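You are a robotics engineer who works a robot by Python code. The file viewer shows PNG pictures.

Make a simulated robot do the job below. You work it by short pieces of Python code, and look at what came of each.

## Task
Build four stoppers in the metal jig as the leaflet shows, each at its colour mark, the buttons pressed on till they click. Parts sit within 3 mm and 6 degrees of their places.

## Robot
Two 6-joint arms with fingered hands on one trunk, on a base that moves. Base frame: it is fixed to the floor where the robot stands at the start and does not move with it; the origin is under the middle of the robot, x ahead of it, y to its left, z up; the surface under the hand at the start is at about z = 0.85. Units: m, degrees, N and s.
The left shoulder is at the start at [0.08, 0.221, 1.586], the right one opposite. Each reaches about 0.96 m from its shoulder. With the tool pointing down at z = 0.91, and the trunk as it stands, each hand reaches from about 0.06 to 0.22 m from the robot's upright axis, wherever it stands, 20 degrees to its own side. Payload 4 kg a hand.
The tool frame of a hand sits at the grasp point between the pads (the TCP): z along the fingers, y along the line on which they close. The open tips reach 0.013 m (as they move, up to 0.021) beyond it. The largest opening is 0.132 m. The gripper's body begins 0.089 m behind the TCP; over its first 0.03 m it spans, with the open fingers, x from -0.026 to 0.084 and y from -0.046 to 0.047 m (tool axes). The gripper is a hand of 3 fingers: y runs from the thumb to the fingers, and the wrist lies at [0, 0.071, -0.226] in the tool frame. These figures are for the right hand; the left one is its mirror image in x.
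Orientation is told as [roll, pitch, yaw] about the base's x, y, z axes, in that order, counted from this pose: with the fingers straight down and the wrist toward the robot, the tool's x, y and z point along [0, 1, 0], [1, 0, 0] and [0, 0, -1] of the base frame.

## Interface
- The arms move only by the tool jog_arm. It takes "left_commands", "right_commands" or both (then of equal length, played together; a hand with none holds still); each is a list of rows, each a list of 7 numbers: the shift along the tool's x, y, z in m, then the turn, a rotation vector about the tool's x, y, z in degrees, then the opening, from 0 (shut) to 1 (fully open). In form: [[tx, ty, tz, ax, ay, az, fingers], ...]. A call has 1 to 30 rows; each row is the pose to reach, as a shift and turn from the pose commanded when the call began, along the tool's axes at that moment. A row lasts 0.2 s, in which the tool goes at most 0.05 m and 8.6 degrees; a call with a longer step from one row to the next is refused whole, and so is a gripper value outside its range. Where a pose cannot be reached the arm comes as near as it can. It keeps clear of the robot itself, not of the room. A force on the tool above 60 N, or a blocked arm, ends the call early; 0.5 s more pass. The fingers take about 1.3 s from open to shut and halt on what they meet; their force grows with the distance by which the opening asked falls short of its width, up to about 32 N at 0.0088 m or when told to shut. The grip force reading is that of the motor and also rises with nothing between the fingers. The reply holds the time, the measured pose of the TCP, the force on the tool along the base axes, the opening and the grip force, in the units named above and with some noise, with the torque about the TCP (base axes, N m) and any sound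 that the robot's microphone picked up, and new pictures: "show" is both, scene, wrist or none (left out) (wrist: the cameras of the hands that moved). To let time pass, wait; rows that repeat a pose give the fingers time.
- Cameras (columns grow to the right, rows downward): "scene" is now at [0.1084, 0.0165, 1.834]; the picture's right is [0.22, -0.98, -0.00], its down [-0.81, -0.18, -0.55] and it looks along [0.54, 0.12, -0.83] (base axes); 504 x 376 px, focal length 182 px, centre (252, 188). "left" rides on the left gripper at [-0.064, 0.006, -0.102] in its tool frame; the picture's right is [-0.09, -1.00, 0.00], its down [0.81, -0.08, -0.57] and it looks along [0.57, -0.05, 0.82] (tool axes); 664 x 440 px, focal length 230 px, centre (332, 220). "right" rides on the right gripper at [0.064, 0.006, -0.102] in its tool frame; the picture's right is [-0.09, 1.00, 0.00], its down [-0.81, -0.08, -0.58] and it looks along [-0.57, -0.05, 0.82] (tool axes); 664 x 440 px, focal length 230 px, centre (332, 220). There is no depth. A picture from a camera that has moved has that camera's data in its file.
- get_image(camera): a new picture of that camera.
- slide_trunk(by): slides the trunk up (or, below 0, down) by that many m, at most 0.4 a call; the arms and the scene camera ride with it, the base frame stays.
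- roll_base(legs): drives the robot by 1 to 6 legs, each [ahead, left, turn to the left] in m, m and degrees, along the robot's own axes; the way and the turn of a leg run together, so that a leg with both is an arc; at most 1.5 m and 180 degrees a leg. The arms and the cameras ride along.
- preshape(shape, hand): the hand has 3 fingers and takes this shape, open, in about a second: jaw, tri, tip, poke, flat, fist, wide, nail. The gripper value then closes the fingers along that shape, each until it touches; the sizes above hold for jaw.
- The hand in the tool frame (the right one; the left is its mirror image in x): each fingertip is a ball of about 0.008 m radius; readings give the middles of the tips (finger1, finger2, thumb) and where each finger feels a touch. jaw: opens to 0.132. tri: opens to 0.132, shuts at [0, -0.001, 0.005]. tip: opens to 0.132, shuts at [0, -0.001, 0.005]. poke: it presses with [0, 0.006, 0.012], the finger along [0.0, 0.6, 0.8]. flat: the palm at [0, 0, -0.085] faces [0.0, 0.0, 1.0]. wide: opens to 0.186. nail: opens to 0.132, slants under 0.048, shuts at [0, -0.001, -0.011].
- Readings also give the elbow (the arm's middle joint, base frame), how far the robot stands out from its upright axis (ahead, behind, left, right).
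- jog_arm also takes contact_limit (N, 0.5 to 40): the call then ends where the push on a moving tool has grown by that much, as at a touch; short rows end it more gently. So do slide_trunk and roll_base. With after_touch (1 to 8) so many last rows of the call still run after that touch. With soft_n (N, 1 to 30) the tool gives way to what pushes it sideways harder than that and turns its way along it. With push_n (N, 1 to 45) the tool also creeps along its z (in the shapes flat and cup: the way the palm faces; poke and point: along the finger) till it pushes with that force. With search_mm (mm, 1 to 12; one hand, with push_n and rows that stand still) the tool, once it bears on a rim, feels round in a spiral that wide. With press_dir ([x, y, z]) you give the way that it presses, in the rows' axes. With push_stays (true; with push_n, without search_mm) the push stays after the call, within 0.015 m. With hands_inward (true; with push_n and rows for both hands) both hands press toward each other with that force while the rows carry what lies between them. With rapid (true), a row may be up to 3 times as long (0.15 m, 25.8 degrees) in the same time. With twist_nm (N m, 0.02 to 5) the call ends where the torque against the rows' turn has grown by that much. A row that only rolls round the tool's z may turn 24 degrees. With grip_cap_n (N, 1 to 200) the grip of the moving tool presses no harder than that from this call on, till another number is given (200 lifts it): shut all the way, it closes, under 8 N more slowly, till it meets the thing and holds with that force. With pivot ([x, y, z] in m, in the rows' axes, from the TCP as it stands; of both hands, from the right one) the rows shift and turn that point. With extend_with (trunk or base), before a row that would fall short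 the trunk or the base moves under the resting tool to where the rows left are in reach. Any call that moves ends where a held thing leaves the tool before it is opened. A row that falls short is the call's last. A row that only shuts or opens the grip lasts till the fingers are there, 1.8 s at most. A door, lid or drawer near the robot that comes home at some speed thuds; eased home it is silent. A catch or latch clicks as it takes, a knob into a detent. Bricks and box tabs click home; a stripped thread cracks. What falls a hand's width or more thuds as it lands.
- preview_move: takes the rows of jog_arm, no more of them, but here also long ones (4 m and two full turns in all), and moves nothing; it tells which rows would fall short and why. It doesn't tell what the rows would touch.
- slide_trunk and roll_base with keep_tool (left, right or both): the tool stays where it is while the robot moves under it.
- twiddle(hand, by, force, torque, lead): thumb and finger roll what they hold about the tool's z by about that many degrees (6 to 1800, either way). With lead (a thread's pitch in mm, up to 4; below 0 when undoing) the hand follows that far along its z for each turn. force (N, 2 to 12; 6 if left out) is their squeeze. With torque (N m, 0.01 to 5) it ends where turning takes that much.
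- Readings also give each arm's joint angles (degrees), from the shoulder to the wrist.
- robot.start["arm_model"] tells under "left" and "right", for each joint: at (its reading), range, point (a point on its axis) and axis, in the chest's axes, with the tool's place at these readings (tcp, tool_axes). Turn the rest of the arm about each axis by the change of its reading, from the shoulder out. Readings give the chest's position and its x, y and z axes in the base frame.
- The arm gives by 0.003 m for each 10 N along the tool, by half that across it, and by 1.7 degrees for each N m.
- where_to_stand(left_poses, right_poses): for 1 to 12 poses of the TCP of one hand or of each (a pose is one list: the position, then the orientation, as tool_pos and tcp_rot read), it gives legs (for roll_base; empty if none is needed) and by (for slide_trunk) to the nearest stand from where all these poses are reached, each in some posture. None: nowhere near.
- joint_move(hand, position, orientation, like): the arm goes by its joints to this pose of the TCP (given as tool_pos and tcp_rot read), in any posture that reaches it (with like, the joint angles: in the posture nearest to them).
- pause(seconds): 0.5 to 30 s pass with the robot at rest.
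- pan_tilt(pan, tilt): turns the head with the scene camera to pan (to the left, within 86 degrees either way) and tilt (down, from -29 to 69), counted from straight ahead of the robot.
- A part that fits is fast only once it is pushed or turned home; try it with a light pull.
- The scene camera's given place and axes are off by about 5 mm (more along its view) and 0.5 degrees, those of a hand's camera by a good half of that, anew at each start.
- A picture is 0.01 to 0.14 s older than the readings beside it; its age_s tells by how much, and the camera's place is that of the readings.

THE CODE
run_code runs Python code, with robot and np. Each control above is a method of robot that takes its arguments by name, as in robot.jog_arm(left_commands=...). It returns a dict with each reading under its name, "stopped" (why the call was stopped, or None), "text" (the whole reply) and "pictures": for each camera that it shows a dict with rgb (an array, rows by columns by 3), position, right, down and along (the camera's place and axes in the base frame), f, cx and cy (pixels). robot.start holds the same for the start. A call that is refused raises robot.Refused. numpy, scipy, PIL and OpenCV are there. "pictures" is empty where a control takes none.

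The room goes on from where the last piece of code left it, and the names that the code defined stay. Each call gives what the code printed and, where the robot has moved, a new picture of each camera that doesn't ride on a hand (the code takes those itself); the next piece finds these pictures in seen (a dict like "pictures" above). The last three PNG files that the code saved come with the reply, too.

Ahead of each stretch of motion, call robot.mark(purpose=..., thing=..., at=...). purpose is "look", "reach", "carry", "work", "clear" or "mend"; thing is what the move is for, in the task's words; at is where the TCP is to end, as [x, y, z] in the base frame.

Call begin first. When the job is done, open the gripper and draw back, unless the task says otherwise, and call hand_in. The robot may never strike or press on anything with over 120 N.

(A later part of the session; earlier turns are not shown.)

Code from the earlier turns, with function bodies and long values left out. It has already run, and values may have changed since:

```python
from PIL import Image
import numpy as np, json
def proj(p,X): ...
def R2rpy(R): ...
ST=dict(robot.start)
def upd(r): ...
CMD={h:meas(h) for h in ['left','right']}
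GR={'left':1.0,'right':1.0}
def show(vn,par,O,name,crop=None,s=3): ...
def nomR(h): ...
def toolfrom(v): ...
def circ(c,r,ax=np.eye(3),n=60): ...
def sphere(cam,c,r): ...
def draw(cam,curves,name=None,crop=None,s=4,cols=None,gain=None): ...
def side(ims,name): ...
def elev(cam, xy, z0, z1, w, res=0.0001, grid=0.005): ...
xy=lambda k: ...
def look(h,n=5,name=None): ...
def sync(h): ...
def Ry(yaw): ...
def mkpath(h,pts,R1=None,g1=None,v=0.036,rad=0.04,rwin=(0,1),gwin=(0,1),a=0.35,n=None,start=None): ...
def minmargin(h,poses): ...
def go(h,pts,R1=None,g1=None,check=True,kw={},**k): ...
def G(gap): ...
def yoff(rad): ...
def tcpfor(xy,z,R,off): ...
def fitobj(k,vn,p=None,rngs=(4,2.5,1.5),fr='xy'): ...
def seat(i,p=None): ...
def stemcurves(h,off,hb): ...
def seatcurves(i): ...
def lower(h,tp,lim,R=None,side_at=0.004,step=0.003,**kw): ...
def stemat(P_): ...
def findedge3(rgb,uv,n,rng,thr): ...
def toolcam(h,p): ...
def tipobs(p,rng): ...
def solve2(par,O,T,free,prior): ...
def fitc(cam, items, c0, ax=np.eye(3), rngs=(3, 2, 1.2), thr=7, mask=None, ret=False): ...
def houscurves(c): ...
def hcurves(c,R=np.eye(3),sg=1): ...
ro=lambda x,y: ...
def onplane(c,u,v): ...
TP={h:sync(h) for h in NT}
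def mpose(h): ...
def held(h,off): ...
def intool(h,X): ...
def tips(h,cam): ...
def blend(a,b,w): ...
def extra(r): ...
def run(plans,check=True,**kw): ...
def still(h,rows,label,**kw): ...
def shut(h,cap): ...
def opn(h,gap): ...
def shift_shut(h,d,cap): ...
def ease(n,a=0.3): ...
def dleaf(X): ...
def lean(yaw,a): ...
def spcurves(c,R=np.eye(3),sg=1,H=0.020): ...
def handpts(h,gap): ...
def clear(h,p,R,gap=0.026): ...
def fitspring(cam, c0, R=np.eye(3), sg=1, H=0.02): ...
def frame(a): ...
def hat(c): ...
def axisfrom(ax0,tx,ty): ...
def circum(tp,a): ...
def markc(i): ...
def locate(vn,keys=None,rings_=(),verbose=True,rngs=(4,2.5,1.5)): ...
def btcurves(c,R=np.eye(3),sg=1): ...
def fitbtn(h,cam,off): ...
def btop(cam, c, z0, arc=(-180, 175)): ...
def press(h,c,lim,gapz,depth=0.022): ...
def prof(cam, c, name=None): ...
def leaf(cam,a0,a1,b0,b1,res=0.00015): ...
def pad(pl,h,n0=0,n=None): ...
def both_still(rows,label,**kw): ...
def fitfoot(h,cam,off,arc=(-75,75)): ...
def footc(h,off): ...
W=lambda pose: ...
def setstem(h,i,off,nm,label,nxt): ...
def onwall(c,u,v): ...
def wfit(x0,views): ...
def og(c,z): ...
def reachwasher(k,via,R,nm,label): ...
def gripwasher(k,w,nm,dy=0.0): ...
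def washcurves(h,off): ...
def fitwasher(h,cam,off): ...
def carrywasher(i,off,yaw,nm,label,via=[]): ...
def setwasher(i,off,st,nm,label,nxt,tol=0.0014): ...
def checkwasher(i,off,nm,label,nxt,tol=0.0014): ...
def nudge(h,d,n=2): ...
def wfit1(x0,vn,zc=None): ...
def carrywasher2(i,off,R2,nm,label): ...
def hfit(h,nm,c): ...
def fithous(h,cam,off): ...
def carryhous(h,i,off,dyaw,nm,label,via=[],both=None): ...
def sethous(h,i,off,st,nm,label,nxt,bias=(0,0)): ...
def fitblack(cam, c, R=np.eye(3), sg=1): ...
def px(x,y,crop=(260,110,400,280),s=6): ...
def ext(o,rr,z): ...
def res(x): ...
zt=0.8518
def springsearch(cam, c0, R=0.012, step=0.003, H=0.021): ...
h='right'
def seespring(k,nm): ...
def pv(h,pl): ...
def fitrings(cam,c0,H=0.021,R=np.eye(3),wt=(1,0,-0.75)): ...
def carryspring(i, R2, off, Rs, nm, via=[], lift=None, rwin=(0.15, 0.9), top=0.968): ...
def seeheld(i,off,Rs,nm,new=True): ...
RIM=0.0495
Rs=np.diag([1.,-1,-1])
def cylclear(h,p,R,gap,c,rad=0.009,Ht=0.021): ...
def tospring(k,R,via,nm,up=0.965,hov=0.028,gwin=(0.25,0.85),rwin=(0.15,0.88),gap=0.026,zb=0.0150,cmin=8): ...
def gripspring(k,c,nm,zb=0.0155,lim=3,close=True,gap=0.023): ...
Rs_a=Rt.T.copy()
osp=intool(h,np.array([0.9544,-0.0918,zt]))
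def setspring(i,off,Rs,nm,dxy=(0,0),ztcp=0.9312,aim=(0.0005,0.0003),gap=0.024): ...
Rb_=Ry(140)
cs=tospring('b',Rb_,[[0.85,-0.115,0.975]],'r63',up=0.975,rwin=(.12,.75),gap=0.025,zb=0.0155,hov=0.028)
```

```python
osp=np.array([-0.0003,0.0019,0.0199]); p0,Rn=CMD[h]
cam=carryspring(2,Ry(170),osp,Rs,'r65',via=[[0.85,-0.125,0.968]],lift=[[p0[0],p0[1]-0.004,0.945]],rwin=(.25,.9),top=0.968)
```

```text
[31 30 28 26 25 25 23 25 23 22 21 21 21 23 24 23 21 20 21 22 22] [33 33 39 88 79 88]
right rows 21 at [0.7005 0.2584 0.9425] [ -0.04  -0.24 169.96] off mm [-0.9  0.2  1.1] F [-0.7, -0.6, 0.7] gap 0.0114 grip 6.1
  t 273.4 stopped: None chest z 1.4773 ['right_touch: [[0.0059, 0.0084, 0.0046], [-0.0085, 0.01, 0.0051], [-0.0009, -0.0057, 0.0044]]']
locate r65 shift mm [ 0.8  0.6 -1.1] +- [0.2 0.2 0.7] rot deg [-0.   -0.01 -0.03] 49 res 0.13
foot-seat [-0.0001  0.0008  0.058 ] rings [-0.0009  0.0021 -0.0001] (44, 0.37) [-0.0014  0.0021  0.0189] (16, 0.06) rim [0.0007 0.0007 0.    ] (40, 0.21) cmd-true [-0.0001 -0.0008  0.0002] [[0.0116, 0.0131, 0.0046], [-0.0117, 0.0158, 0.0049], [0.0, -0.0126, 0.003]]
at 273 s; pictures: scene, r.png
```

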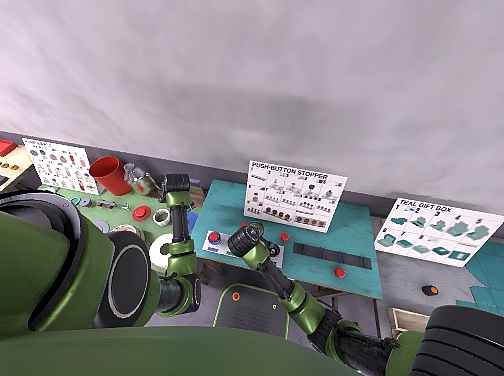

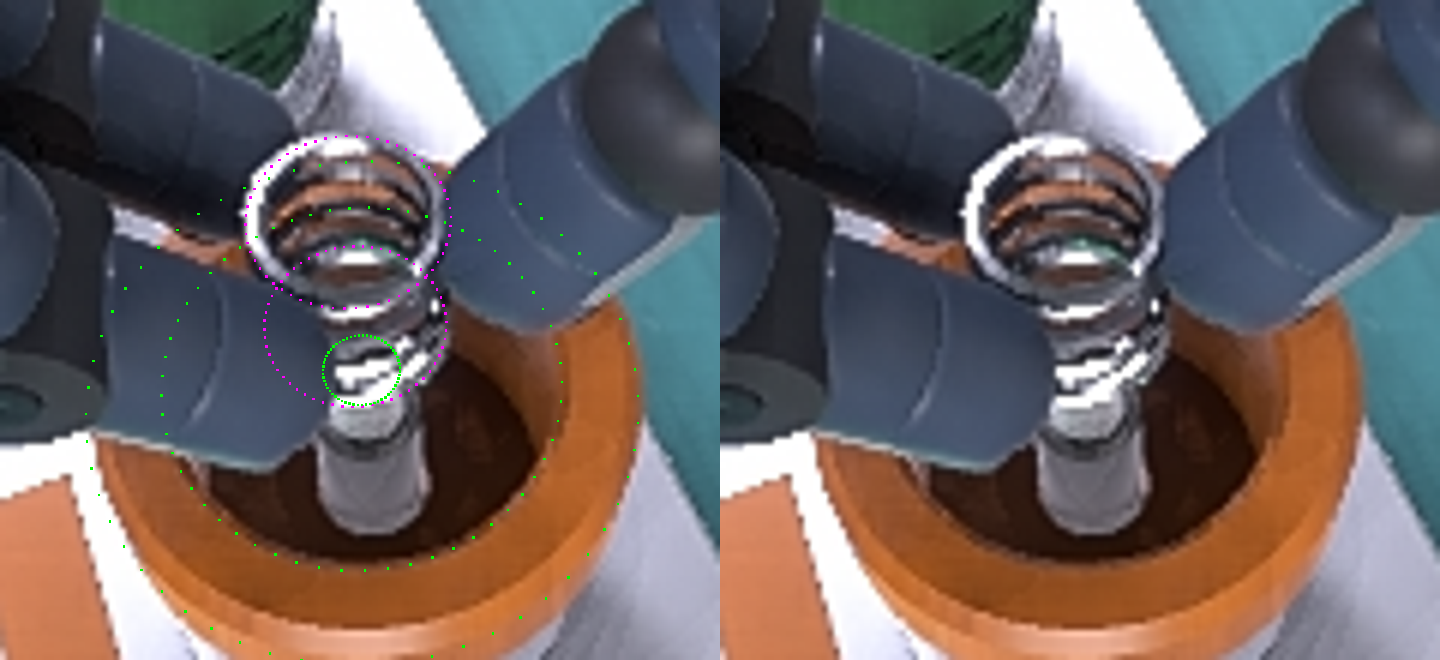

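```python
setspring(2,osp,Rs,'r66',dxy=(0.0003,0.0),ztcp=0.9312,aim=(0.0005,0.0005))
```

```text
right rows 4 at [0.7018 0.2575 0.931 ] [ -0.03  -0.24 169.9 ] off mm [ 0.3 -0.8 -0.4] F [-1.1, 0.0, 0.3] gap 0.0114 grip 6.3
  t 274.6 stopped: None chest z 1.4773 ['right_touch: [[0.0057, 0.0097, 0.0041], [-0.0075, 0.0102, 0.0048], [-0.0015, -0.0062, 0.004]]']
locate r66a shift mm [-0.8  0.9 -0.1] +- [0.2 0.2 0.8] rot deg [0.01 0.   0.02] 49 res 0.13
foot-seat [-0.0003  0.0002  0.0475] [0.7011 0.2584 0.9309] rim [0.0008 0.0001 0.    ] (29, 0.22)
open [0.7018 0.2575 0.9309] off mm [ 0.3 -0.6 -0.4] gap 0.0228 grip 0.0 F [0.4, 0.5, 0.2] tips [[0.0111, 0.0194, 0.0041], [-0.0122, 0.02, 0.0049], [0.0002, -0.021, 0.0039]] None []
at 276 s; pictures: scene, r.png
```

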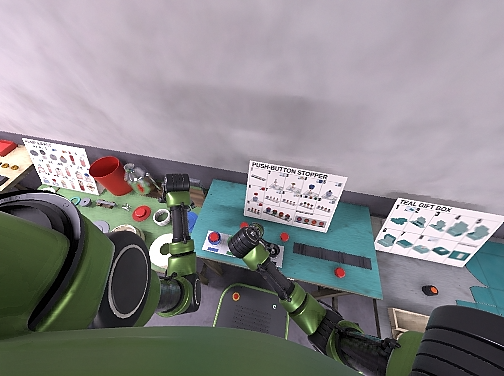

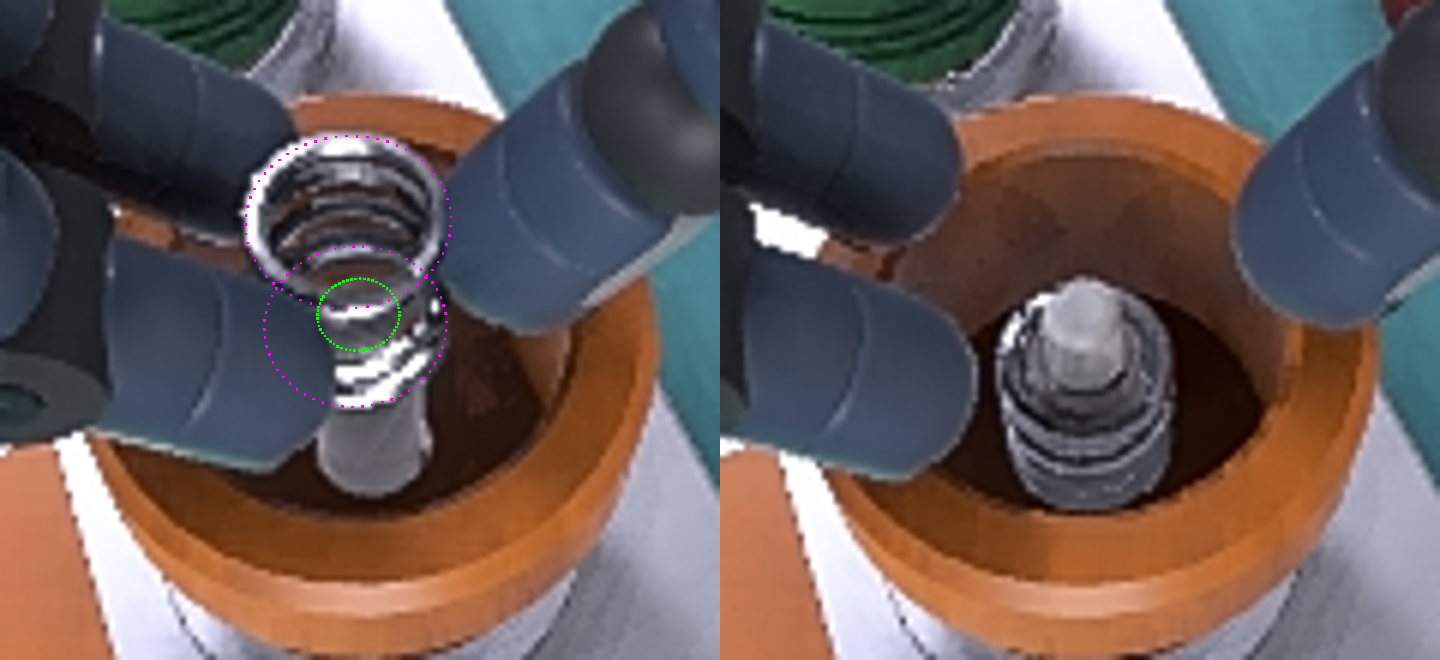

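```python
ob=np.array([0,0.001,0.0187])
p0,_=CMD['right']
for yaw in (75,85,95,105,115,125):
    R=Ry(yaw); gp=tcpfor(xy('B4'),zt,R,[0,0.001,0.019]); hp=gp+[0,0,0.028]
    pl=mkpath('right',[[p0[0],p0[1],0.968],hp+[0,0.0,0.055],hp,gp-[0.004,0,0.002]],R,G(0.056),v=0.04,rad=0.03,rwin=(.12,.85),gwin=(.15,.8),a=0.26)
    print(yaw,minmargin('right',pl[0]),pv('right',pl)[:110])
print(CMD['left'][0],R2rpy(CMD['left'][1]))
for yaw in (-118,-125,-132):
    R=Ry(yaw); gp=tcpfor(xy('B2'),zt,R,[0,0.001,0.0175]); hp=gp+[0,0,0.028]
    pl=mkpath('left',[hp+[0,0.0,0.065],hp,gp],R,G(0.056),v=0.04,rad=0.03,a=0.26)
    print(yaw,minmargin('left',pl[0]),np.array([clear('left',p,R_,.056) for p,R_ in pl[0]]).min(0),pv('left',pl)[:110],[int(minmargin('left',[(tcpfor(seat(1),z,R,[0,0,0]),R)])[0]) for z in (0.93,0.97)])
```

```text
75 [23 21 20 20 17 15 12 10  9  8  7  6  6  5  5  6 10 12 14 15 15] every row is in reach
85 [23 21 20 19 17 15 13 12 11 11 11 11 11 11 15 18 20 21 21] every row is in reach
95 [23 20 20 19 17 15 15 15 15 16 16 17 19 24 27 28 28] every row is in reach
105 [23 20 20 19 18 17 18 17 16 16 17 19 25 29 31 31] every row is in reach
115 [23 20 20 19 19 19 17 16 15 15 15 18 24 28 30 30] every row is in reach
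125 [23 20 20 20 21 19 17 15 14 14 15 17 23 27 29 29] every row is in reach
[0.7701 0.6103 0.9801] [  -0.0214   -0.0384 -118.0251]
-118 [26 29 28 27 25 22 19 16 20 24 26 26] [ 32  60  82 207 200 206] left hand would fall short: row 7, 8, 9, 10, 11, 12 (row 7: the arm would meet the other arm; short by 0.007 m [17, 12]
-125 [25 28 27 27 27 24 21 19 23 28 31 31] [ 27  57  82 207 200 206] left hand would fall short: row 7, 8, 9, 10, 11, 12 (row 7: the arm would meet the other arm; short by 0.006 m [22, 16]
-132 [25 28 27 26 27 26 24 22 27 32 35 36] [ 23  56  82 206 200 206] left hand would fall short: row 7, 8, 9, 10, 11, 12 (row 7: the arm would meet the other arm; short by 0.004 m [22, 16]
at 276 s; pictures: scene
```

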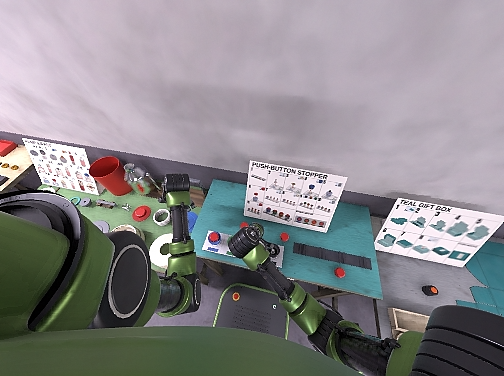

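```python
RR=Ry(110); RL=Ry(-125); p0,_=CMD['right']
gR=tcpfor(xy('B4'),zt,RR,[0,0.001,0.019]); hR=gR+[0,0,0.028]
gL=tcpfor(xy('B2'),zt,RL,[0,0.001,0.0175]); hL=gL+[0,0,0.028]
plR=mkpath('right',[[p0[0],p0[1],0.968],hR+[0,0,0.06],hR],RR,G(0.056),v=0.04,rad=0.03,rwin=(.12,.88),gwin=(.15,.8),a=0.26)
plL=mkpath('left',[hL+[0,0,0.065],hL],RL,G(0.056),v=0.04,rad=0.04,a=0.3)
print(len(plR[0]),len(plL[0]))
robot.mark(purpose='reach',thing='buttons',at=gL.tolist())
run({'right':plR,'left':pad(plL,'left',max(5,len(plR[0])-len(plL[0])))})
ims=[]; BP={}
for hh,k,nm in (('left','B2','l45'),('right','B4','r67')):
    cam=look(hh,name=nm); f=fitobj(k,nm); BP[hh]=np.r_[f[0],zt]; print(k,f,f[0]-xy(k)[:2],'in tool',intool(hh,BP[hh]),'cmd-meas',CMD[hh][0]-TP[hh][0])
    uv=proj(cam,BP[hh][None]+[0,0,0.01])[0].astype(int)
    ims.append(draw(cam,btcurves(BP[hh]),None,crop=(uv[0]-85,uv[1]-80,uv[0]+85,uv[1]+80),s=4))
side(ims,'r.png')
```

```text
16 12
right rows 17 at [ 0.7248 -0.1309  0.8979] [  0.01   0.07 110.18] off mm [ 0.7  2.1 -0.9] F [-0.3, 0.7, -0.4] gap 0.055 grip 0.0
left rows 17 at [0.7898 0.3356 0.899 ] [  -0.12   -0.08 -125.01] off mm [-1.9 -0.1  1.7] F [0.5, -0.2, 0.3] gap 0.0563 grip 0.0
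  t 280.4 stopped: None chest z 1.4775 []
B2 (array([0.7909, 0.3355]), 45, 0.12880609965607068) [-0.0003  0.0006] in tool [ 0.0011 -0.0006  0.0472] cmd-meas [ 0.0017  0.0001 -0.0014]
B4 (array([ 0.7248, -0.1318]), 48, 0.36758615240738624) [0.0011 0.0003] in tool [ 0.0003 -0.0008  0.0461] cmd-meas [-0.0006 -0.0018  0.0008]
at 280 s; pictures: scene, r.png
```

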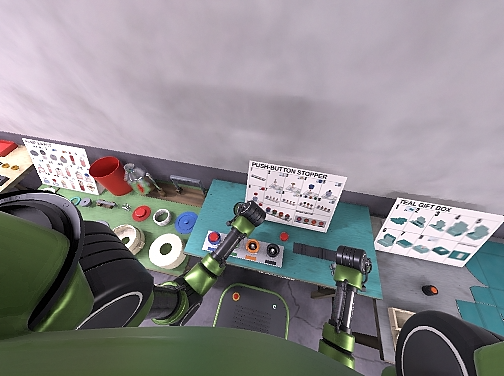

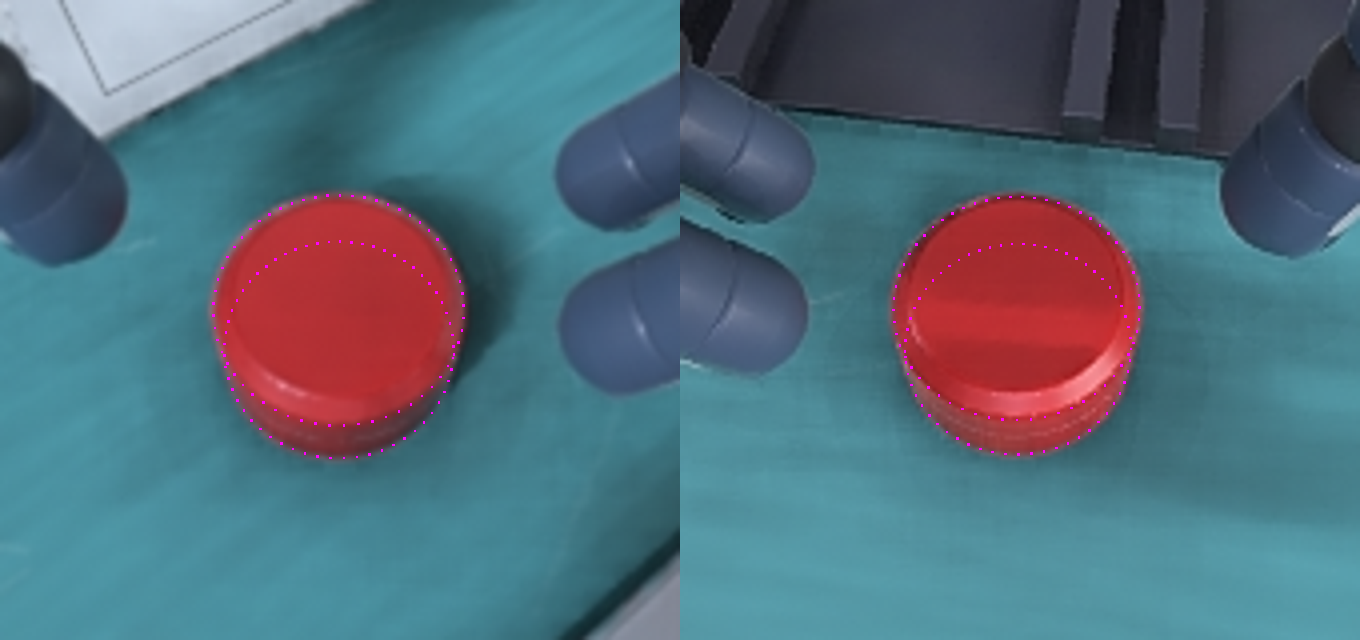

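```python
plans={}
for hh,z in (('left',0.0180),('right',0.0200)):
    R=CMD[hh][1]; gp=tcpfor(BP[hh],zt,R,[0,0.0005,z]); e_=CMD[hh][0]-TP[hh][0]; gp[:2]+=0.6*e_[:2]
    plans[hh]=mkpath(hh,[gp],R,G(0.049),n=6,a=0.3,gwin=(0.3,1.0))
r=run(plans,contact_limit=4)
ims=[]; TT={}
for hh,k,nm in (('left','B2','l46'),('right','B4','r68')):
    cam=look(hh,name=nm); f=fitobj(k,nm); BP[hh]=np.r_[f[0],zt]; TT[hh]=intool(hh,BP[hh]); print(k,f,'in tool',TT[hh],'cmd-meas',CMD[hh][0]-TP[hh][0])
    uv=proj(cam,BP[hh][None]+[0,0,0.01])[0].astype(int)
    ims.append(draw(cam,btcurves(BP[hh]),None,crop=(uv[0]-85,uv[1]-80,uv[0]+85,uv[1]+80),s=4))
side(ims,'r.png')
```

```text
left rows 6 at [0.7902 0.336  0.87  ] [  -0.06   -0.07 -124.95] off mm [-1.9  0.1  0.2] F [0.9, -0.6, 0.3] gap 0.0491 grip 0.0
right rows 6 at [ 0.7247 -0.1326  0.8726] [  0.07  -0.07 110.15] off mm [0.1 0.7 0.8] F [0.0, 0.0, -0.4] gap 0.0496 grip 0.1
  t 282.4 stopped: None chest z 1.4775 []
B2 (array([0.7908, 0.3355]), 43, 0.11599087452828427) in tool [0.0008 0.0001 0.0182] cmd-meas [ 0.0016 -0.0001 -0.0002]
B4 (array([ 0.7245, -0.1308]), 45, 0.6978620281785967) in tool [-0.0005  0.0018  0.0208] cmd-meas [-0.0001 -0.0006 -0.0007]
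at 282 s; pictures: scene, r.png
```

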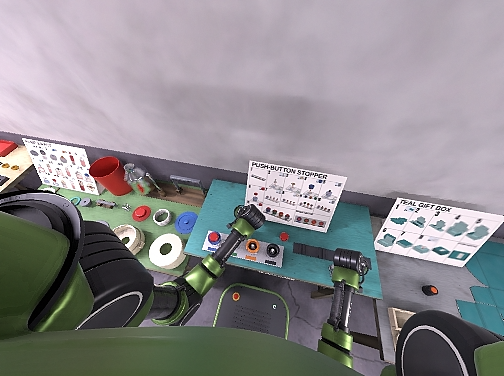

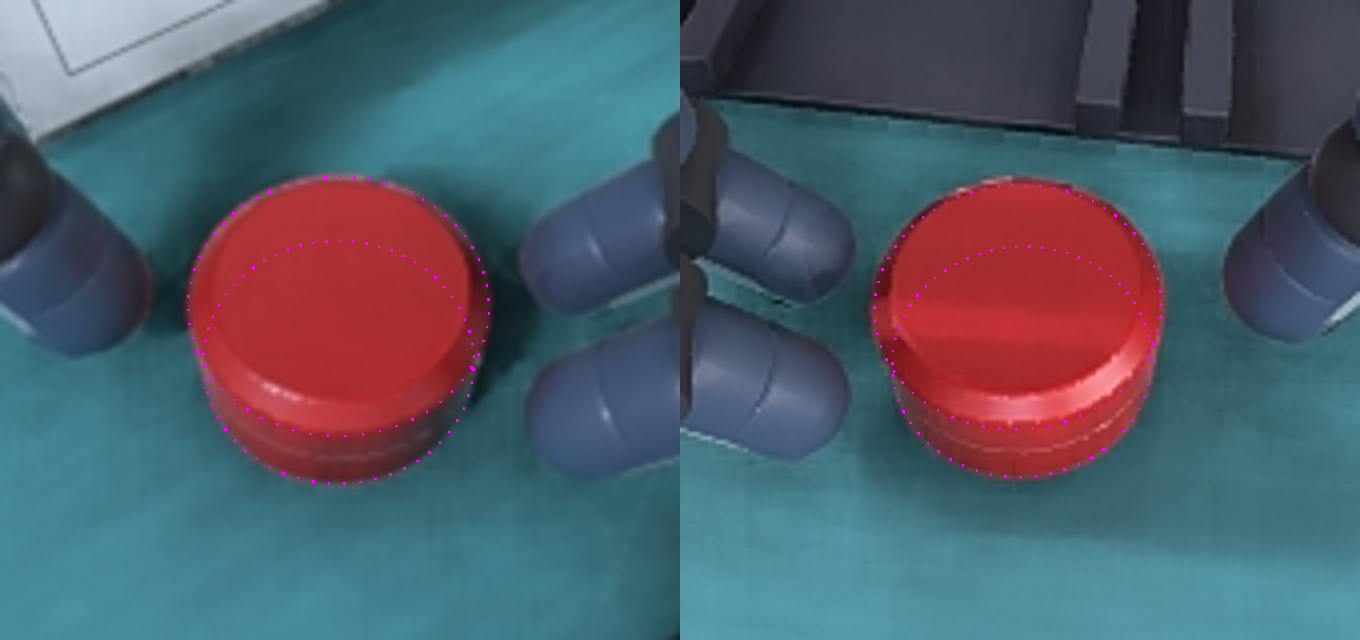

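```python
r=both_still({'left':[[0,0,0,0,0,0,0.0]],'right':[[0,0,0,0,0,0,0.0]]},'shut',grip_cap_n=10)
print(r['left_touch'],r['right_touch'])
OB={}
for hh,nm,z in (('left','l47',0.0185),('right','r69',0.019)):
    cam=look(hh,name=nm)
    print(hh,[(zz,)+fitbtn(hh,cam,[0,0.0008,zz]) for zz in (0.017,0.018,0.019,0.020,0.021)])
    OB[hh]=fitbtn(hh,cam,[0,0.0008,z])[0]
def rimfit(cam,S): return fitc(cam,[(0.0208,RIM,-75,75),(0.029,RIM-.0025,70,110),(0.029,RIM-.0025,-110,-70)],S,thr=4)
def seebtn(hh,i,nm):
    S=seat(i); look(hh,name=nm); cam,TP[hh]=locate(nm); f=fitbtn(hh,cam,OB[hh]); rim=rimfit(cam,S); c0=held(hh,f[0])
    print(f,'button-seat',c0-S,'rim-seat',rim[0]-S,rim[1:],'cmd-true',CMD[hh][0]-TP[hh][0])
    uv=proj(cam,c0[None])[0].astype(int); kw=dict(crop=(uv[0]-70,uv[1]-65,uv[0]+70,uv[1]+65),s=5)
    side([draw(cam,btcurves(c0,TP[hh][1],-1)+[circ(rim[0]+[0,0,RIM],0.0208),circ(rim[0]+[0,0,RIM-.0025],0.029)],None,cols=[(255,0,255)]*2+[(0,255,0)]*2,**kw),draw(cam,[],None,**kw)],'r.png')
    return f[0],rim[0],cam
def planbtn(hh,i,R2,via=[],rwin=(.15,.9)):
    S=seat(i); p0,Rn=CMD[hh]; hp=tcpfor(S,S[2]+0.0505+0.009,R2,OB[hh])
    pl=mkpath(hh,[[p0[0],p0[1],0.962]]+via+[[hp[0],hp[1],0.968],hp],R2,v=0.034,rad=0.03,rwin=rwin,a=0.26)
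    print(minmargin(hh,pl[0]),np.array([clear(hh,p,R_,.04) for p,R_ in pl[0]]).min(0))
    return pl,hp
if r['left_finger_gap']>0.03 and r['left_grip_force']>5:
    pl,hp=planbtn('left',1,CMD['left'][1])
    robot.mark(purpose='carry',thing='button onto the green stopper',at=(hp-[0,0,0.014]).tolist())
    run({'left':pl}); o_,rimc,cam=seebtn('left',1,'l48')
```

```text
shut left [0.7901 0.3361 0.8699] gap 0.0319 grip 7.5 F [-0.6, -0.2, -0.1] tips [[-0.0123, 0.0226, 0.0046], [0.0121, 0.0259, 0.0052], [0.0, -0.0249, 0.004]]
shut right [ 0.7248 -0.1326  0.8727] gap 0.0324 grip 10.4 F [0.2, 0.1, 0.9] tips [[0.0126, 0.0245, 0.0043], [-0.0122, 0.025, 0.0053], [-0.0004, -0.0233, 0.0039]]
None ['left_touch: [[-0.0094, 0.0179, 0.0051], [0.0103, 0.0192, 0.0047], [-0.0003, -0.0181, 0.0037]]', 'right_touch: [[0.0074, 0.0201, 0.0046], [-0.0091, 0.0205, 0.005], [-0.0013, -0.0176, 0.0035]]']
[[-0.0094, 0.0179, 0.0051], [0.0103, 0.0192, 0.0047], [-0.0003, -0.0181, 0.0037]] [[0.0074, 0.0201, 0.0046], [-0.0091, 0.0205, 0.005], [-0.0013, -0.0176, 0.0035]]
left [(0.017, array([0.0003, 0.0009, 0.017 ]), 43, 0.09), (0.018, array([0.0007, 0.0008, 0.018 ]), 44, 0.18), (0.019, array([0.001 , 0.0008, 0.019 ]), 39, 0.24), (0.02, array([0.0013, 0.0008, 0.02  ]), 24, 0.07), (0.021, array([0.0017, 0.0008, 0.021 ]), 23, 0.04)]
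right [(0.017, array([0.0008, 0.0009, 0.017 ]), 43, 0.18), (0.018, array([0.0004, 0.0008, 0.018 ]), 44, 0.29), (0.019, array([0.0001, 0.0009, 0.019 ]), 34, 0.14), (0.02, array([-0.0003,  0.0009,  0.02  ]), 23, 0.04), (0.021, array([-0.0006,  0.0009,  0.021 ]), 23, 0.1)]
[30 26 22 19 18 17 18 20 20] [ 35  63  87 213 206 215]
left rows 9 at [0.6883 0.351  0.9417] [  -0.2    -0.02 -124.96] off mm [-1.   1.4  0.2] F [-0.1, -0.6, 0.2] gap 0.0324 grip 10.0
  t 286.4 stopped: None chest z 1.4775 ['left_touch: [[-0.0088, 0.0187, 0.0048], [0.0102, 0.0184, 0.0044], [0.0008, -0.0182, 0.0034]]', 'right_touch: [[0.0085, 0.0199, 0.0045], [-0.0095, 0.02, 0.0048], [-0.0012, -0.0169, 0.0038]]']
locate l48 shift mm [ 0.6 -0.1  0.3] +- [0.2 0.2 0.4] rot deg [-0.04 -0.01 -0.05] 72 res 0.11
(array([0.0008, 0.0008, 0.0185]), 42, 0.42) button-seat [-0.0006  0.0014  0.06  ] rim-seat [ 0.0001 -0.001   0.    ] (32, 0.19) cmd-true [ 0.0003 -0.0012 -0.0005]
at 286 s; pictures: scene, r.png
```

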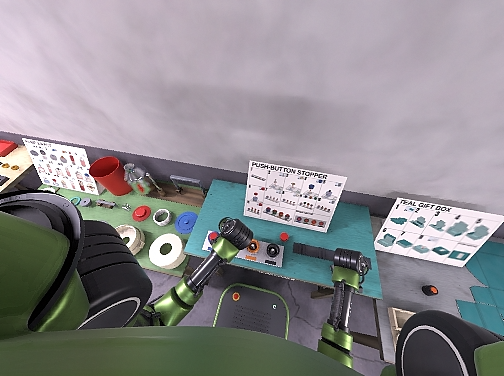

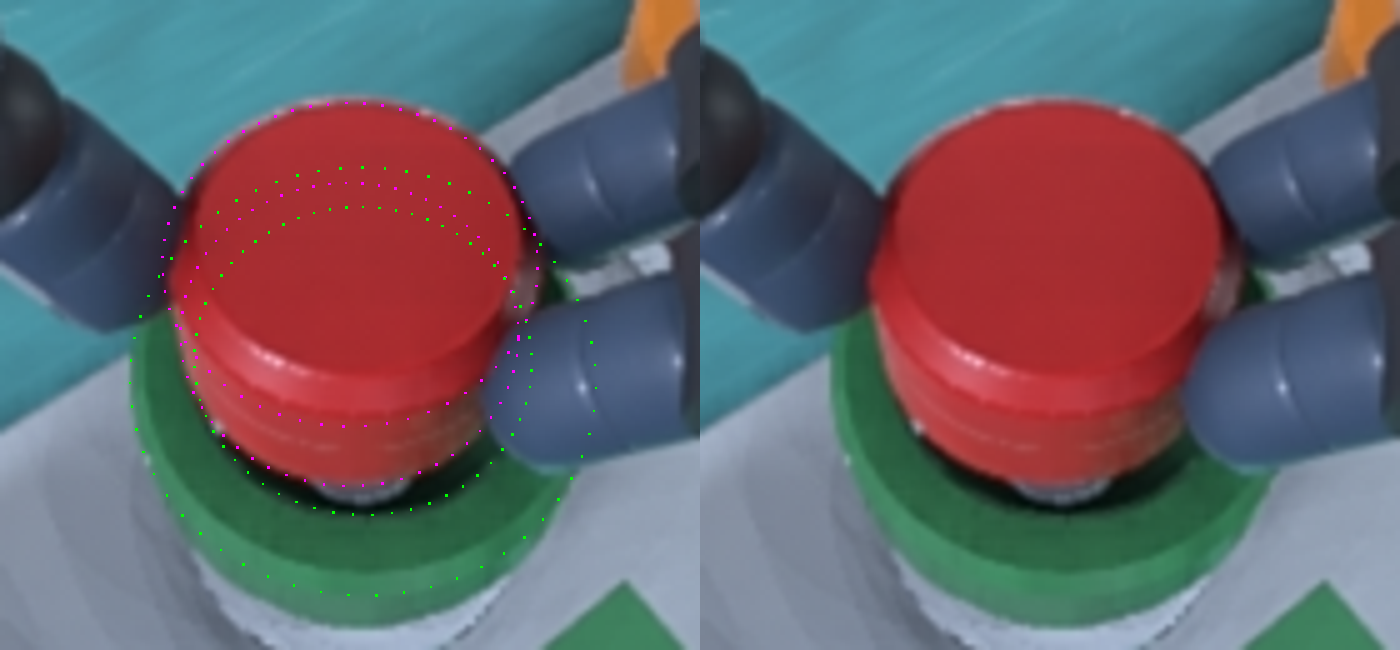

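```python
OB['left']=np.array([0.0005,0.001,0.0178])
nudge('left',[0.0006,-0.0013,-0.006],n=3)
o_,rimc,cam=seebtn('left',1,'l49')
```

```text
left rows 3 at [0.6904 0.3487 0.9367] [  -0.08   -0.02 -125.02] off mm [0.7 0.3 1.2] F [-0.5, -0.6, -0.4] gap 0.0324 grip 10.4
  t 287.5 stopped: None chest z 1.4779 ['left_touch: [[-0.0086, 0.0181, 0.0054], [0.0099, 0.019, 0.0047], [-0.0002, -0.0183, 0.0041]]', 'right_touch: [[0.008, 0.0196, 0.0053], [-0.009, 0.0204, 0.0053], [-0.0008, -0.0171, 0.0046]]']
locate l49 shift mm [-1.2  0.  -1.1] +- [0.2 0.2 0.4] rot deg [-0.02  0.   -0.04] 70 res 0.08
(array([0.0006, 0.0009, 0.0178]), 44, 0.33) button-seat [-0.0005 -0.0008  0.0543] rim-seat [-0.0003 -0.0006  0.    ] (38, 0.33) cmd-true [ 0.0006 -0.0003  0.0001]
at 287 s; pictures: scene, r.png
```

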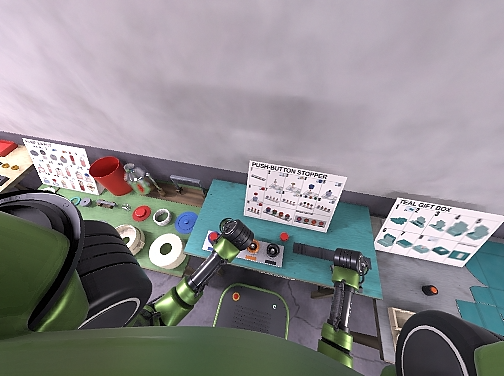

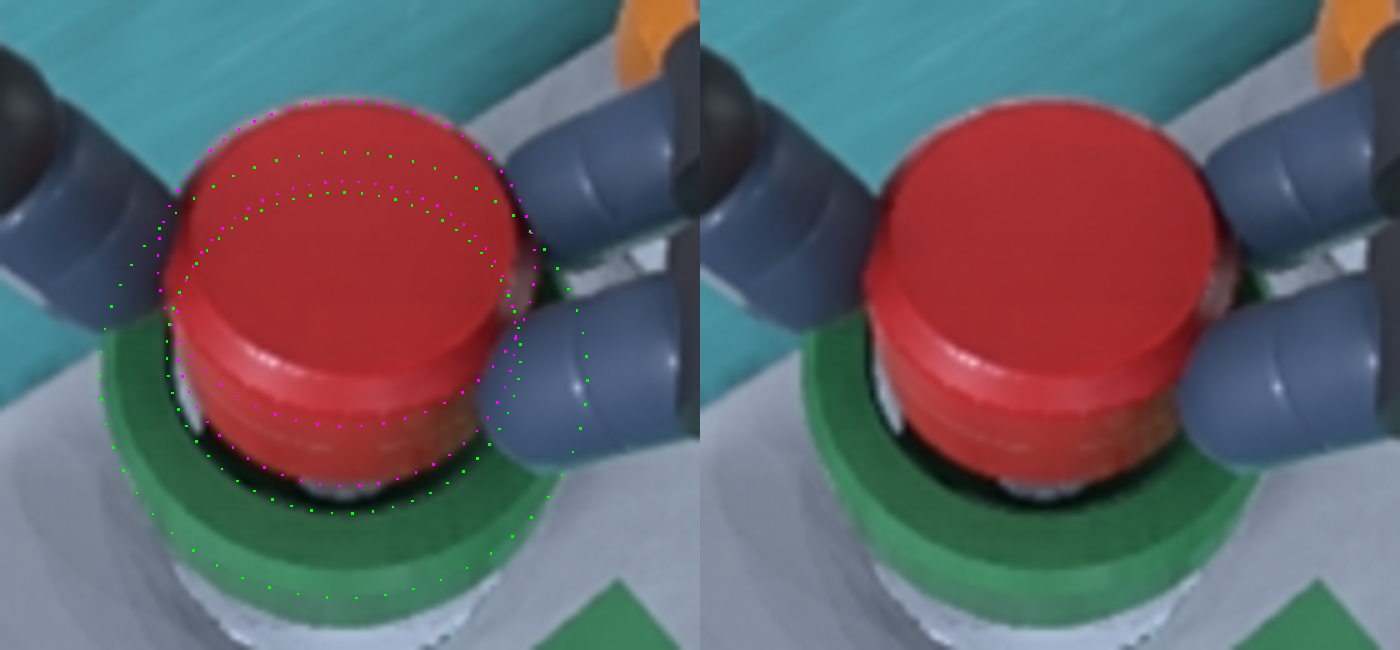

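```python
def setbtn(hh,i,nm,dxy=(0,0),zb=0.0425):
    S=seat(i); p0,R=CMD[hh]; dz=held(hh,OB[hh])[2]-S[2]-zb
    r=lower(hh,p0+np.r_[dxy,-dz],2.5,side_at=0.003,step=0.002)
    o_,rimc,cam=seebtn(hh,i,nm); return r,o_,rimc
r,o_,rimc=setbtn('left',1,'l50',dxy=(0.0001,0.0002))
```

```text
left rows 6 at [0.6899 0.3485 0.9283] [   0.05   -0.04 -125.04] off mm [-0.1 -0.3  4.3] F [-1.2, -0.5, 1.2] gap 0.0324 grip 10.1
  t 289.3 stopped: stopped in row 6 (left hand): the force on the tool changed by as much as was asked; the c chest z 1.4779 ['left_touch: [[-0.0088, 0.0184, 0.0053], [0.01, 0.0203, 0.0073], [-0.0007, -0.0176, 0.0035]]', 'right_touch: [[0.008, 0.0202, 0.0053], [-0.0094, 0.0203, 0.005], [-0.0013, -0.0166, 0.0043]]']
locate l50 shift mm [-1.5  0.3 -0.3] +- [0.1 0.2 0.4] rot deg [-0.02  0.    0.01] 71 res 0.08
(array([0.0008, 0.0009, 0.0178]), 43, 0.2) button-seat [-0.0011 -0.0009  0.0466] rim-seat [-0.0012 -0.0013  0.    ] (34, 0.22) cmd-true [ 0.0015 -0.0003  0.0003]
at 289 s; pictures: scene, r.png
```

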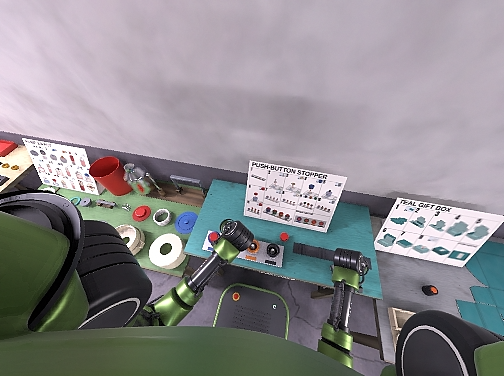

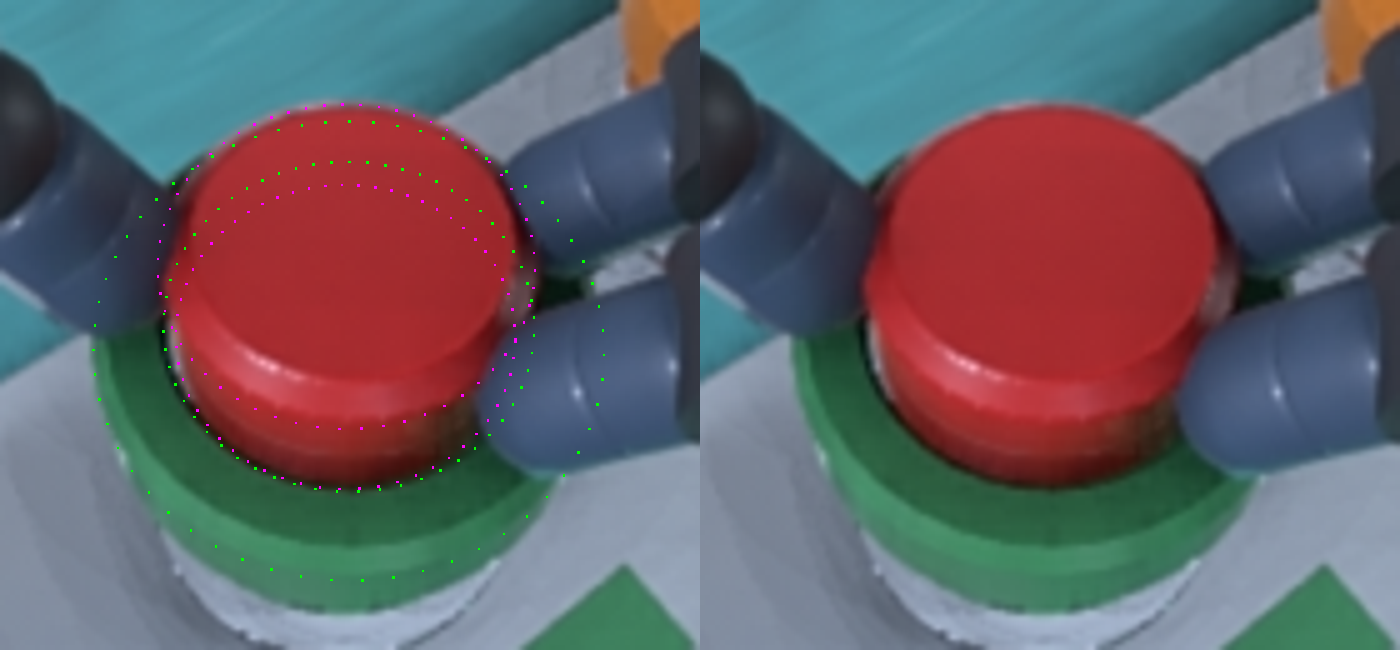

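```python
def overbtn(hh,i,nm,label):
    S=seat(i); robot.mark(purpose='work',thing=label,at=(S+[0,0,0.076]).tolist())
    opn(hh,0.046); look(hh,name=nm+'a'); cam,TP[hh]=locate(nm+'a'); ims=[]
    RG=[1,-1,0]; fb=fitc(cam,[(0.0194,0.0615,125,235,RG),(0.0194,0.0615,-110,-70,RG),(0.0194,0.0615,70,110,RG)],S); rim=rimfit(cam,S); print('button',fb[0]-S,fb[1:],'rim',rim[0]-S)
    uv=proj(cam,S[None]+[0,0,0.05])[0].astype(int); kw=dict(crop=(uv[0]-70,uv[1]-65,uv[0]+70,uv[1]+65),s=5)
    ims.append(draw(cam,[circ(fb[0]+[0,0,0.0615],0.0194),circ(rim[0]+[0,0,RIM],0.0208)],None,cols=[(255,0,255),(0,255,0)],**kw))
    p0,Rn=CMD[hh]; g0=GR[hh]
    run({hh:([(p0+[0,0,z*1e-3],Rn) for z in (6,15,21,23,23,23)],[g0]*3+[0.22,0.1,0.0])},check=False)
    look(hh,name=nm+'b'); cam,TP[hh]=locate(nm+'b'); rim=rimfit(cam,S); print('rim',rim[0]-S,'tcp',TP[hh][0]-S,'cmd-true',CMD[hh][0]-TP[hh][0],ST[hh+'_fingertips'])
    ims.append(draw(cam,[circ(fb[0]+[0,0,0.0615],0.0194),circ(rim[0]+[0,0,RIM],0.0208)],None,cols=[(255,0,255),(0,255,0)],**kw))
    side(ims,'r.png'); return fb[0],rim[0]
fb,rimc=overbtn('left',1,'l51','press the button of the green stopper')
```

```text
open [0.6898 0.3485 0.9278] off mm [-0.1  0.  -0.4] gap 0.0464 grip 0.1 F [-0.4, 0.5, -0.6] tips [[-0.0126, 0.031, 0.0047], [0.0119, 0.0317, 0.0047], [-0.0005, -0.0319, 0.0039]] None ['right_touch: [[0.0081, 0.0201, 0.0057], [-0.0089, 0.0207, 0.005], [-0.0011, -0.0164, 0.0035]]']
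locate l51a shift mm [-1.6  0.3 -0.2] +- [0.1 0.2 0.5] rot deg [-0.    0.01  0.03] 54 res 0.08
button [-0.0007 -0.      0.    ] (35, 0.17) rim [-0.0011 -0.0006  0.    ]
left rows 6 at [0.6904 0.3512 0.9514] [  -0.01   -0.11 -125.01] off mm [0.6 2.7 0.3] F [-0.4, -0.4, -0.2] gap 0.0 grip 9.6
  t 293.9 stopped: None chest z 1.4779 ['right_touch: [[0.0081, 0.0188, 0.0051], [-0.0089, 0.0191, 0.0054], [-0.0011, -0.018, 0.0036]]']
locate l51b shift mm [-1.1 -1.6 -0.4] +- [0.2 0.2 0.3] rot deg [-0.01  0.01 -0.  ] 113 res 0.12
rim [-0.001  -0.0004  0.    ] tcp [-0.0003  0.0011  0.0874] cmd-true [ 0.0006 -0.0006  0.0002] [[-0.0121, 0.0023, 0.0051], [0.0125, 0.0032, 0.0044], [-0.0001, -0.005, 0.0029]]
at 294 s; pictures: scene, r.png
```

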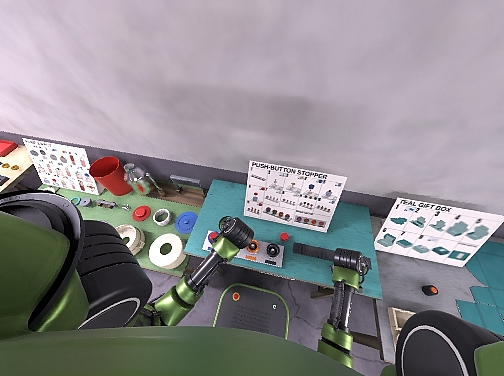

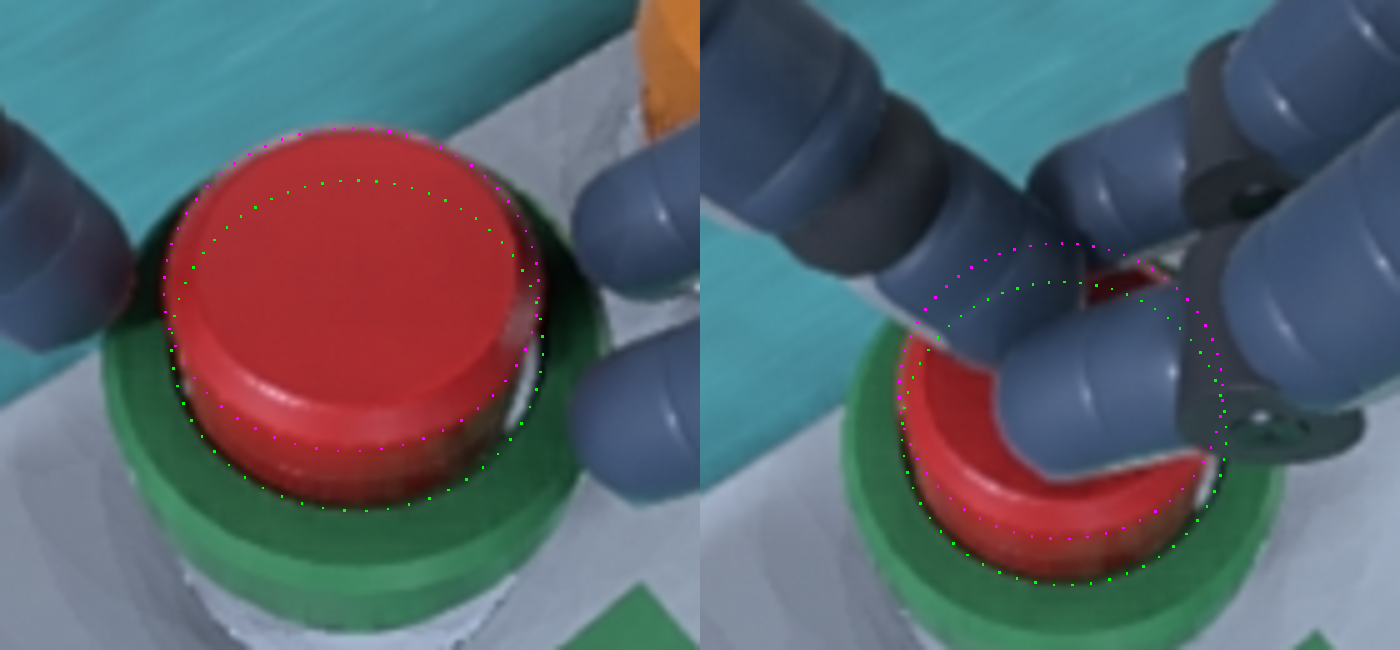

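```python
c=(fb+rimc)/2+np.r_[0.5*(CMD['left'][0]-TP['left'][0])[:2],0]
r=press('left',c,22,0.008)
print(r['text'][:900])
look('left',name='l52'); cam,TP['left']=locate('l52'); S=seat(1); print(TP['left'][0]-S)
uv=proj(cam,S[None]+[0,0,0.05])[0].astype(int); kw=dict(crop=(uv[0]-80,uv[1]-75,uv[0]+80,uv[1]+75),s=5)
draw(cam,[circ(rimc+[0,0,RIM],0.0208)],'r.png',cols=[(0,255,0)],**kw)
```

```text
left rows 13 at [0.6912 0.3494 0.9405] [  -0.03    0.24 -125.08] off mm [ 1.6  0.7 19.3] F [0.3, 0.0, 1.4] gap 0.0 grip 10.2
  t 296.4 stopped: stopped in row 10 (left hand): the force on the tool changed by as much as was asked; the  chest z 1.4777 ['right_touch: [[0.0071, 0.0195, 0.0051], [-0.0089, 0.0186, 0.005], [-0.001, -0.0177, 0.0043]]', 'heard: snap']
[[-0.012, 0.0027, 0.0038], [0.0123, 0.0011, 0.0048], [0.0002, -0.0039, 0.0038]]
time_s: 296.4
left_tool_pos: [0.6894, 0.3493, 0.9416]
left_tcp_rot: [-0.2, 0.1, -125.0]
left_wrist_force: [0.3, 0.0, 1.4]
left_wrist_torque: [0.02, 0.04, -0.01]
left_finger_gap: 0.0
left_grip_force: 10.2
left_shape: jaw
left_fingertips: [[-0.012, 0.0027, 0.0038], [0.0123, 0.0011, 0.0048], [0.0002, -0.0039, 0.0038]]
left_joint angles: [-30.9, -21.3, 0.0, 126.2, -39.7, -95.1, -107.2]
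left_elbow: [0.3406, 0.4341, 1.1131]
right_tool_pos: [0.7261, -0.1332, 0.8707]
right_tcp_rot: [0.0, 0.0, 110.0]
right_wrist_force: [0.1, -0.8, 0.6]
right_wrist_torque: [0.01, -0.01, -0.01]
right_finger_gap: 0.0323
right_grip_force: 10.1
right_shape: jaw
right_fingertips: [[0.0126, 0.0237, 0.0057], [-0.0117, 0.0246, 0.0054], [0.0005, -0.0239, 0.0043]]
right_touch: [[0.0071, 0.0195, 0.0051], [-0.0089, 0.0186, 0.005], [-0.001, -0.0177, 0.0043]]
right_joint angles: [11.0, -24.1, 0.0, 116.7, -36.8, -76.3, -111.4]
r
locate l52 shift mm [-1.  -0.4 -0.4] +- [0.2 0.2 0.3] rot deg [-0.03  0.    0.08] 111 res 0.12
[0.0006 0.0005 0.0766]
at 296 s; pictures: scene, r.png
```

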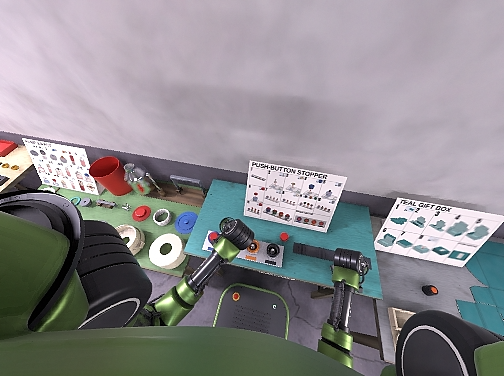

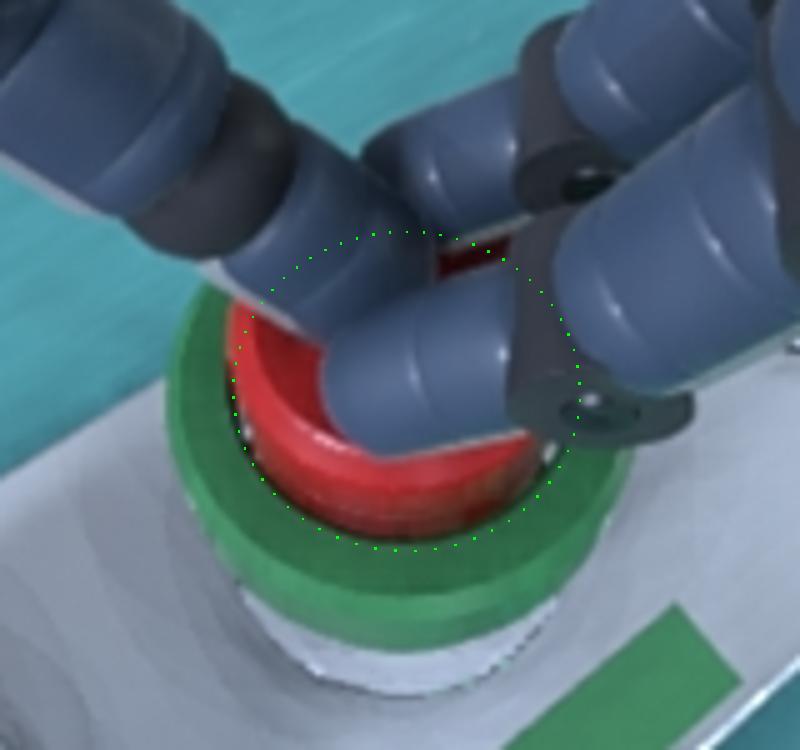

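```python
OB['right']=np.array([0.0005,0.0009,0.0178])
p0,Rn=CMD['left']
plL=mkpath('left',[[p0[0],p0[1],0.985],[0.74,0.60,0.99]],Rn,G(0.056),v=0.04,rad=0.03,gwin=(.15,.9),a=0.3)
plR,hp=planbtn('right',3,Ry(162),rwin=(.2,.9))
print(len(plL[0]),len(plR[0]))
robot.mark(purpose='carry',thing='button onto the black stopper',at=(hp-[0,0,0.014]).tolist())
run({'left':plL,'right':pad(plR,'right',1)})
o_,rimc,cam=seebtn('right',3,'r70')
caml=look('left',name='l53'); Image.fromarray(caml['rgb']).rotate(180).resize((1328,880),Image.BICUBIC).save('t.png')
```

```text
[30 27 23 18 15 15 15 15 16 17 18 20 21 22 23 23] [140 175 193 299 302 314]
10 16
left rows 17 at [0.7384 0.6023 0.9882] [  -0.24   -0.18 -125.02] off mm [-1.6  2.3 -1.8] F [-0.5, 0.1, 0.4] gap 0.0555 grip 0.1
right rows 17 at [0.7109 0.1676 0.939 ] [  0.15  -0.13 161.9 ] off mm [ 0.5 -1.9 -1.8] F [-0.2, -0.7, 0.8] gap 0.032 grip 9.8
  t 300.1 stopped: None chest z 1.4767 ['right_touch: [[0.0077, 0.0194, 0.0045], [-0.0093, 0.0187, 0.0049], [-0.0003, -0.0175, 0.0033]]']
locate r70 shift mm [-0.4  1.  -1.4] +- [0.2 0.4 1.1] rot deg [-0.   -0.   -0.01] 32 res 0.12
(array([0.0004, 0.0004, 0.0178]), 44, 0.37) button-seat [ 0.0005 -0.001   0.0563] rim-seat [0.0013 0.0007 0.    ] (30, 0.22) cmd-true [0.     0.0006 0.0029]
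at 300 s; pictures: scene, r.png, t.png
```

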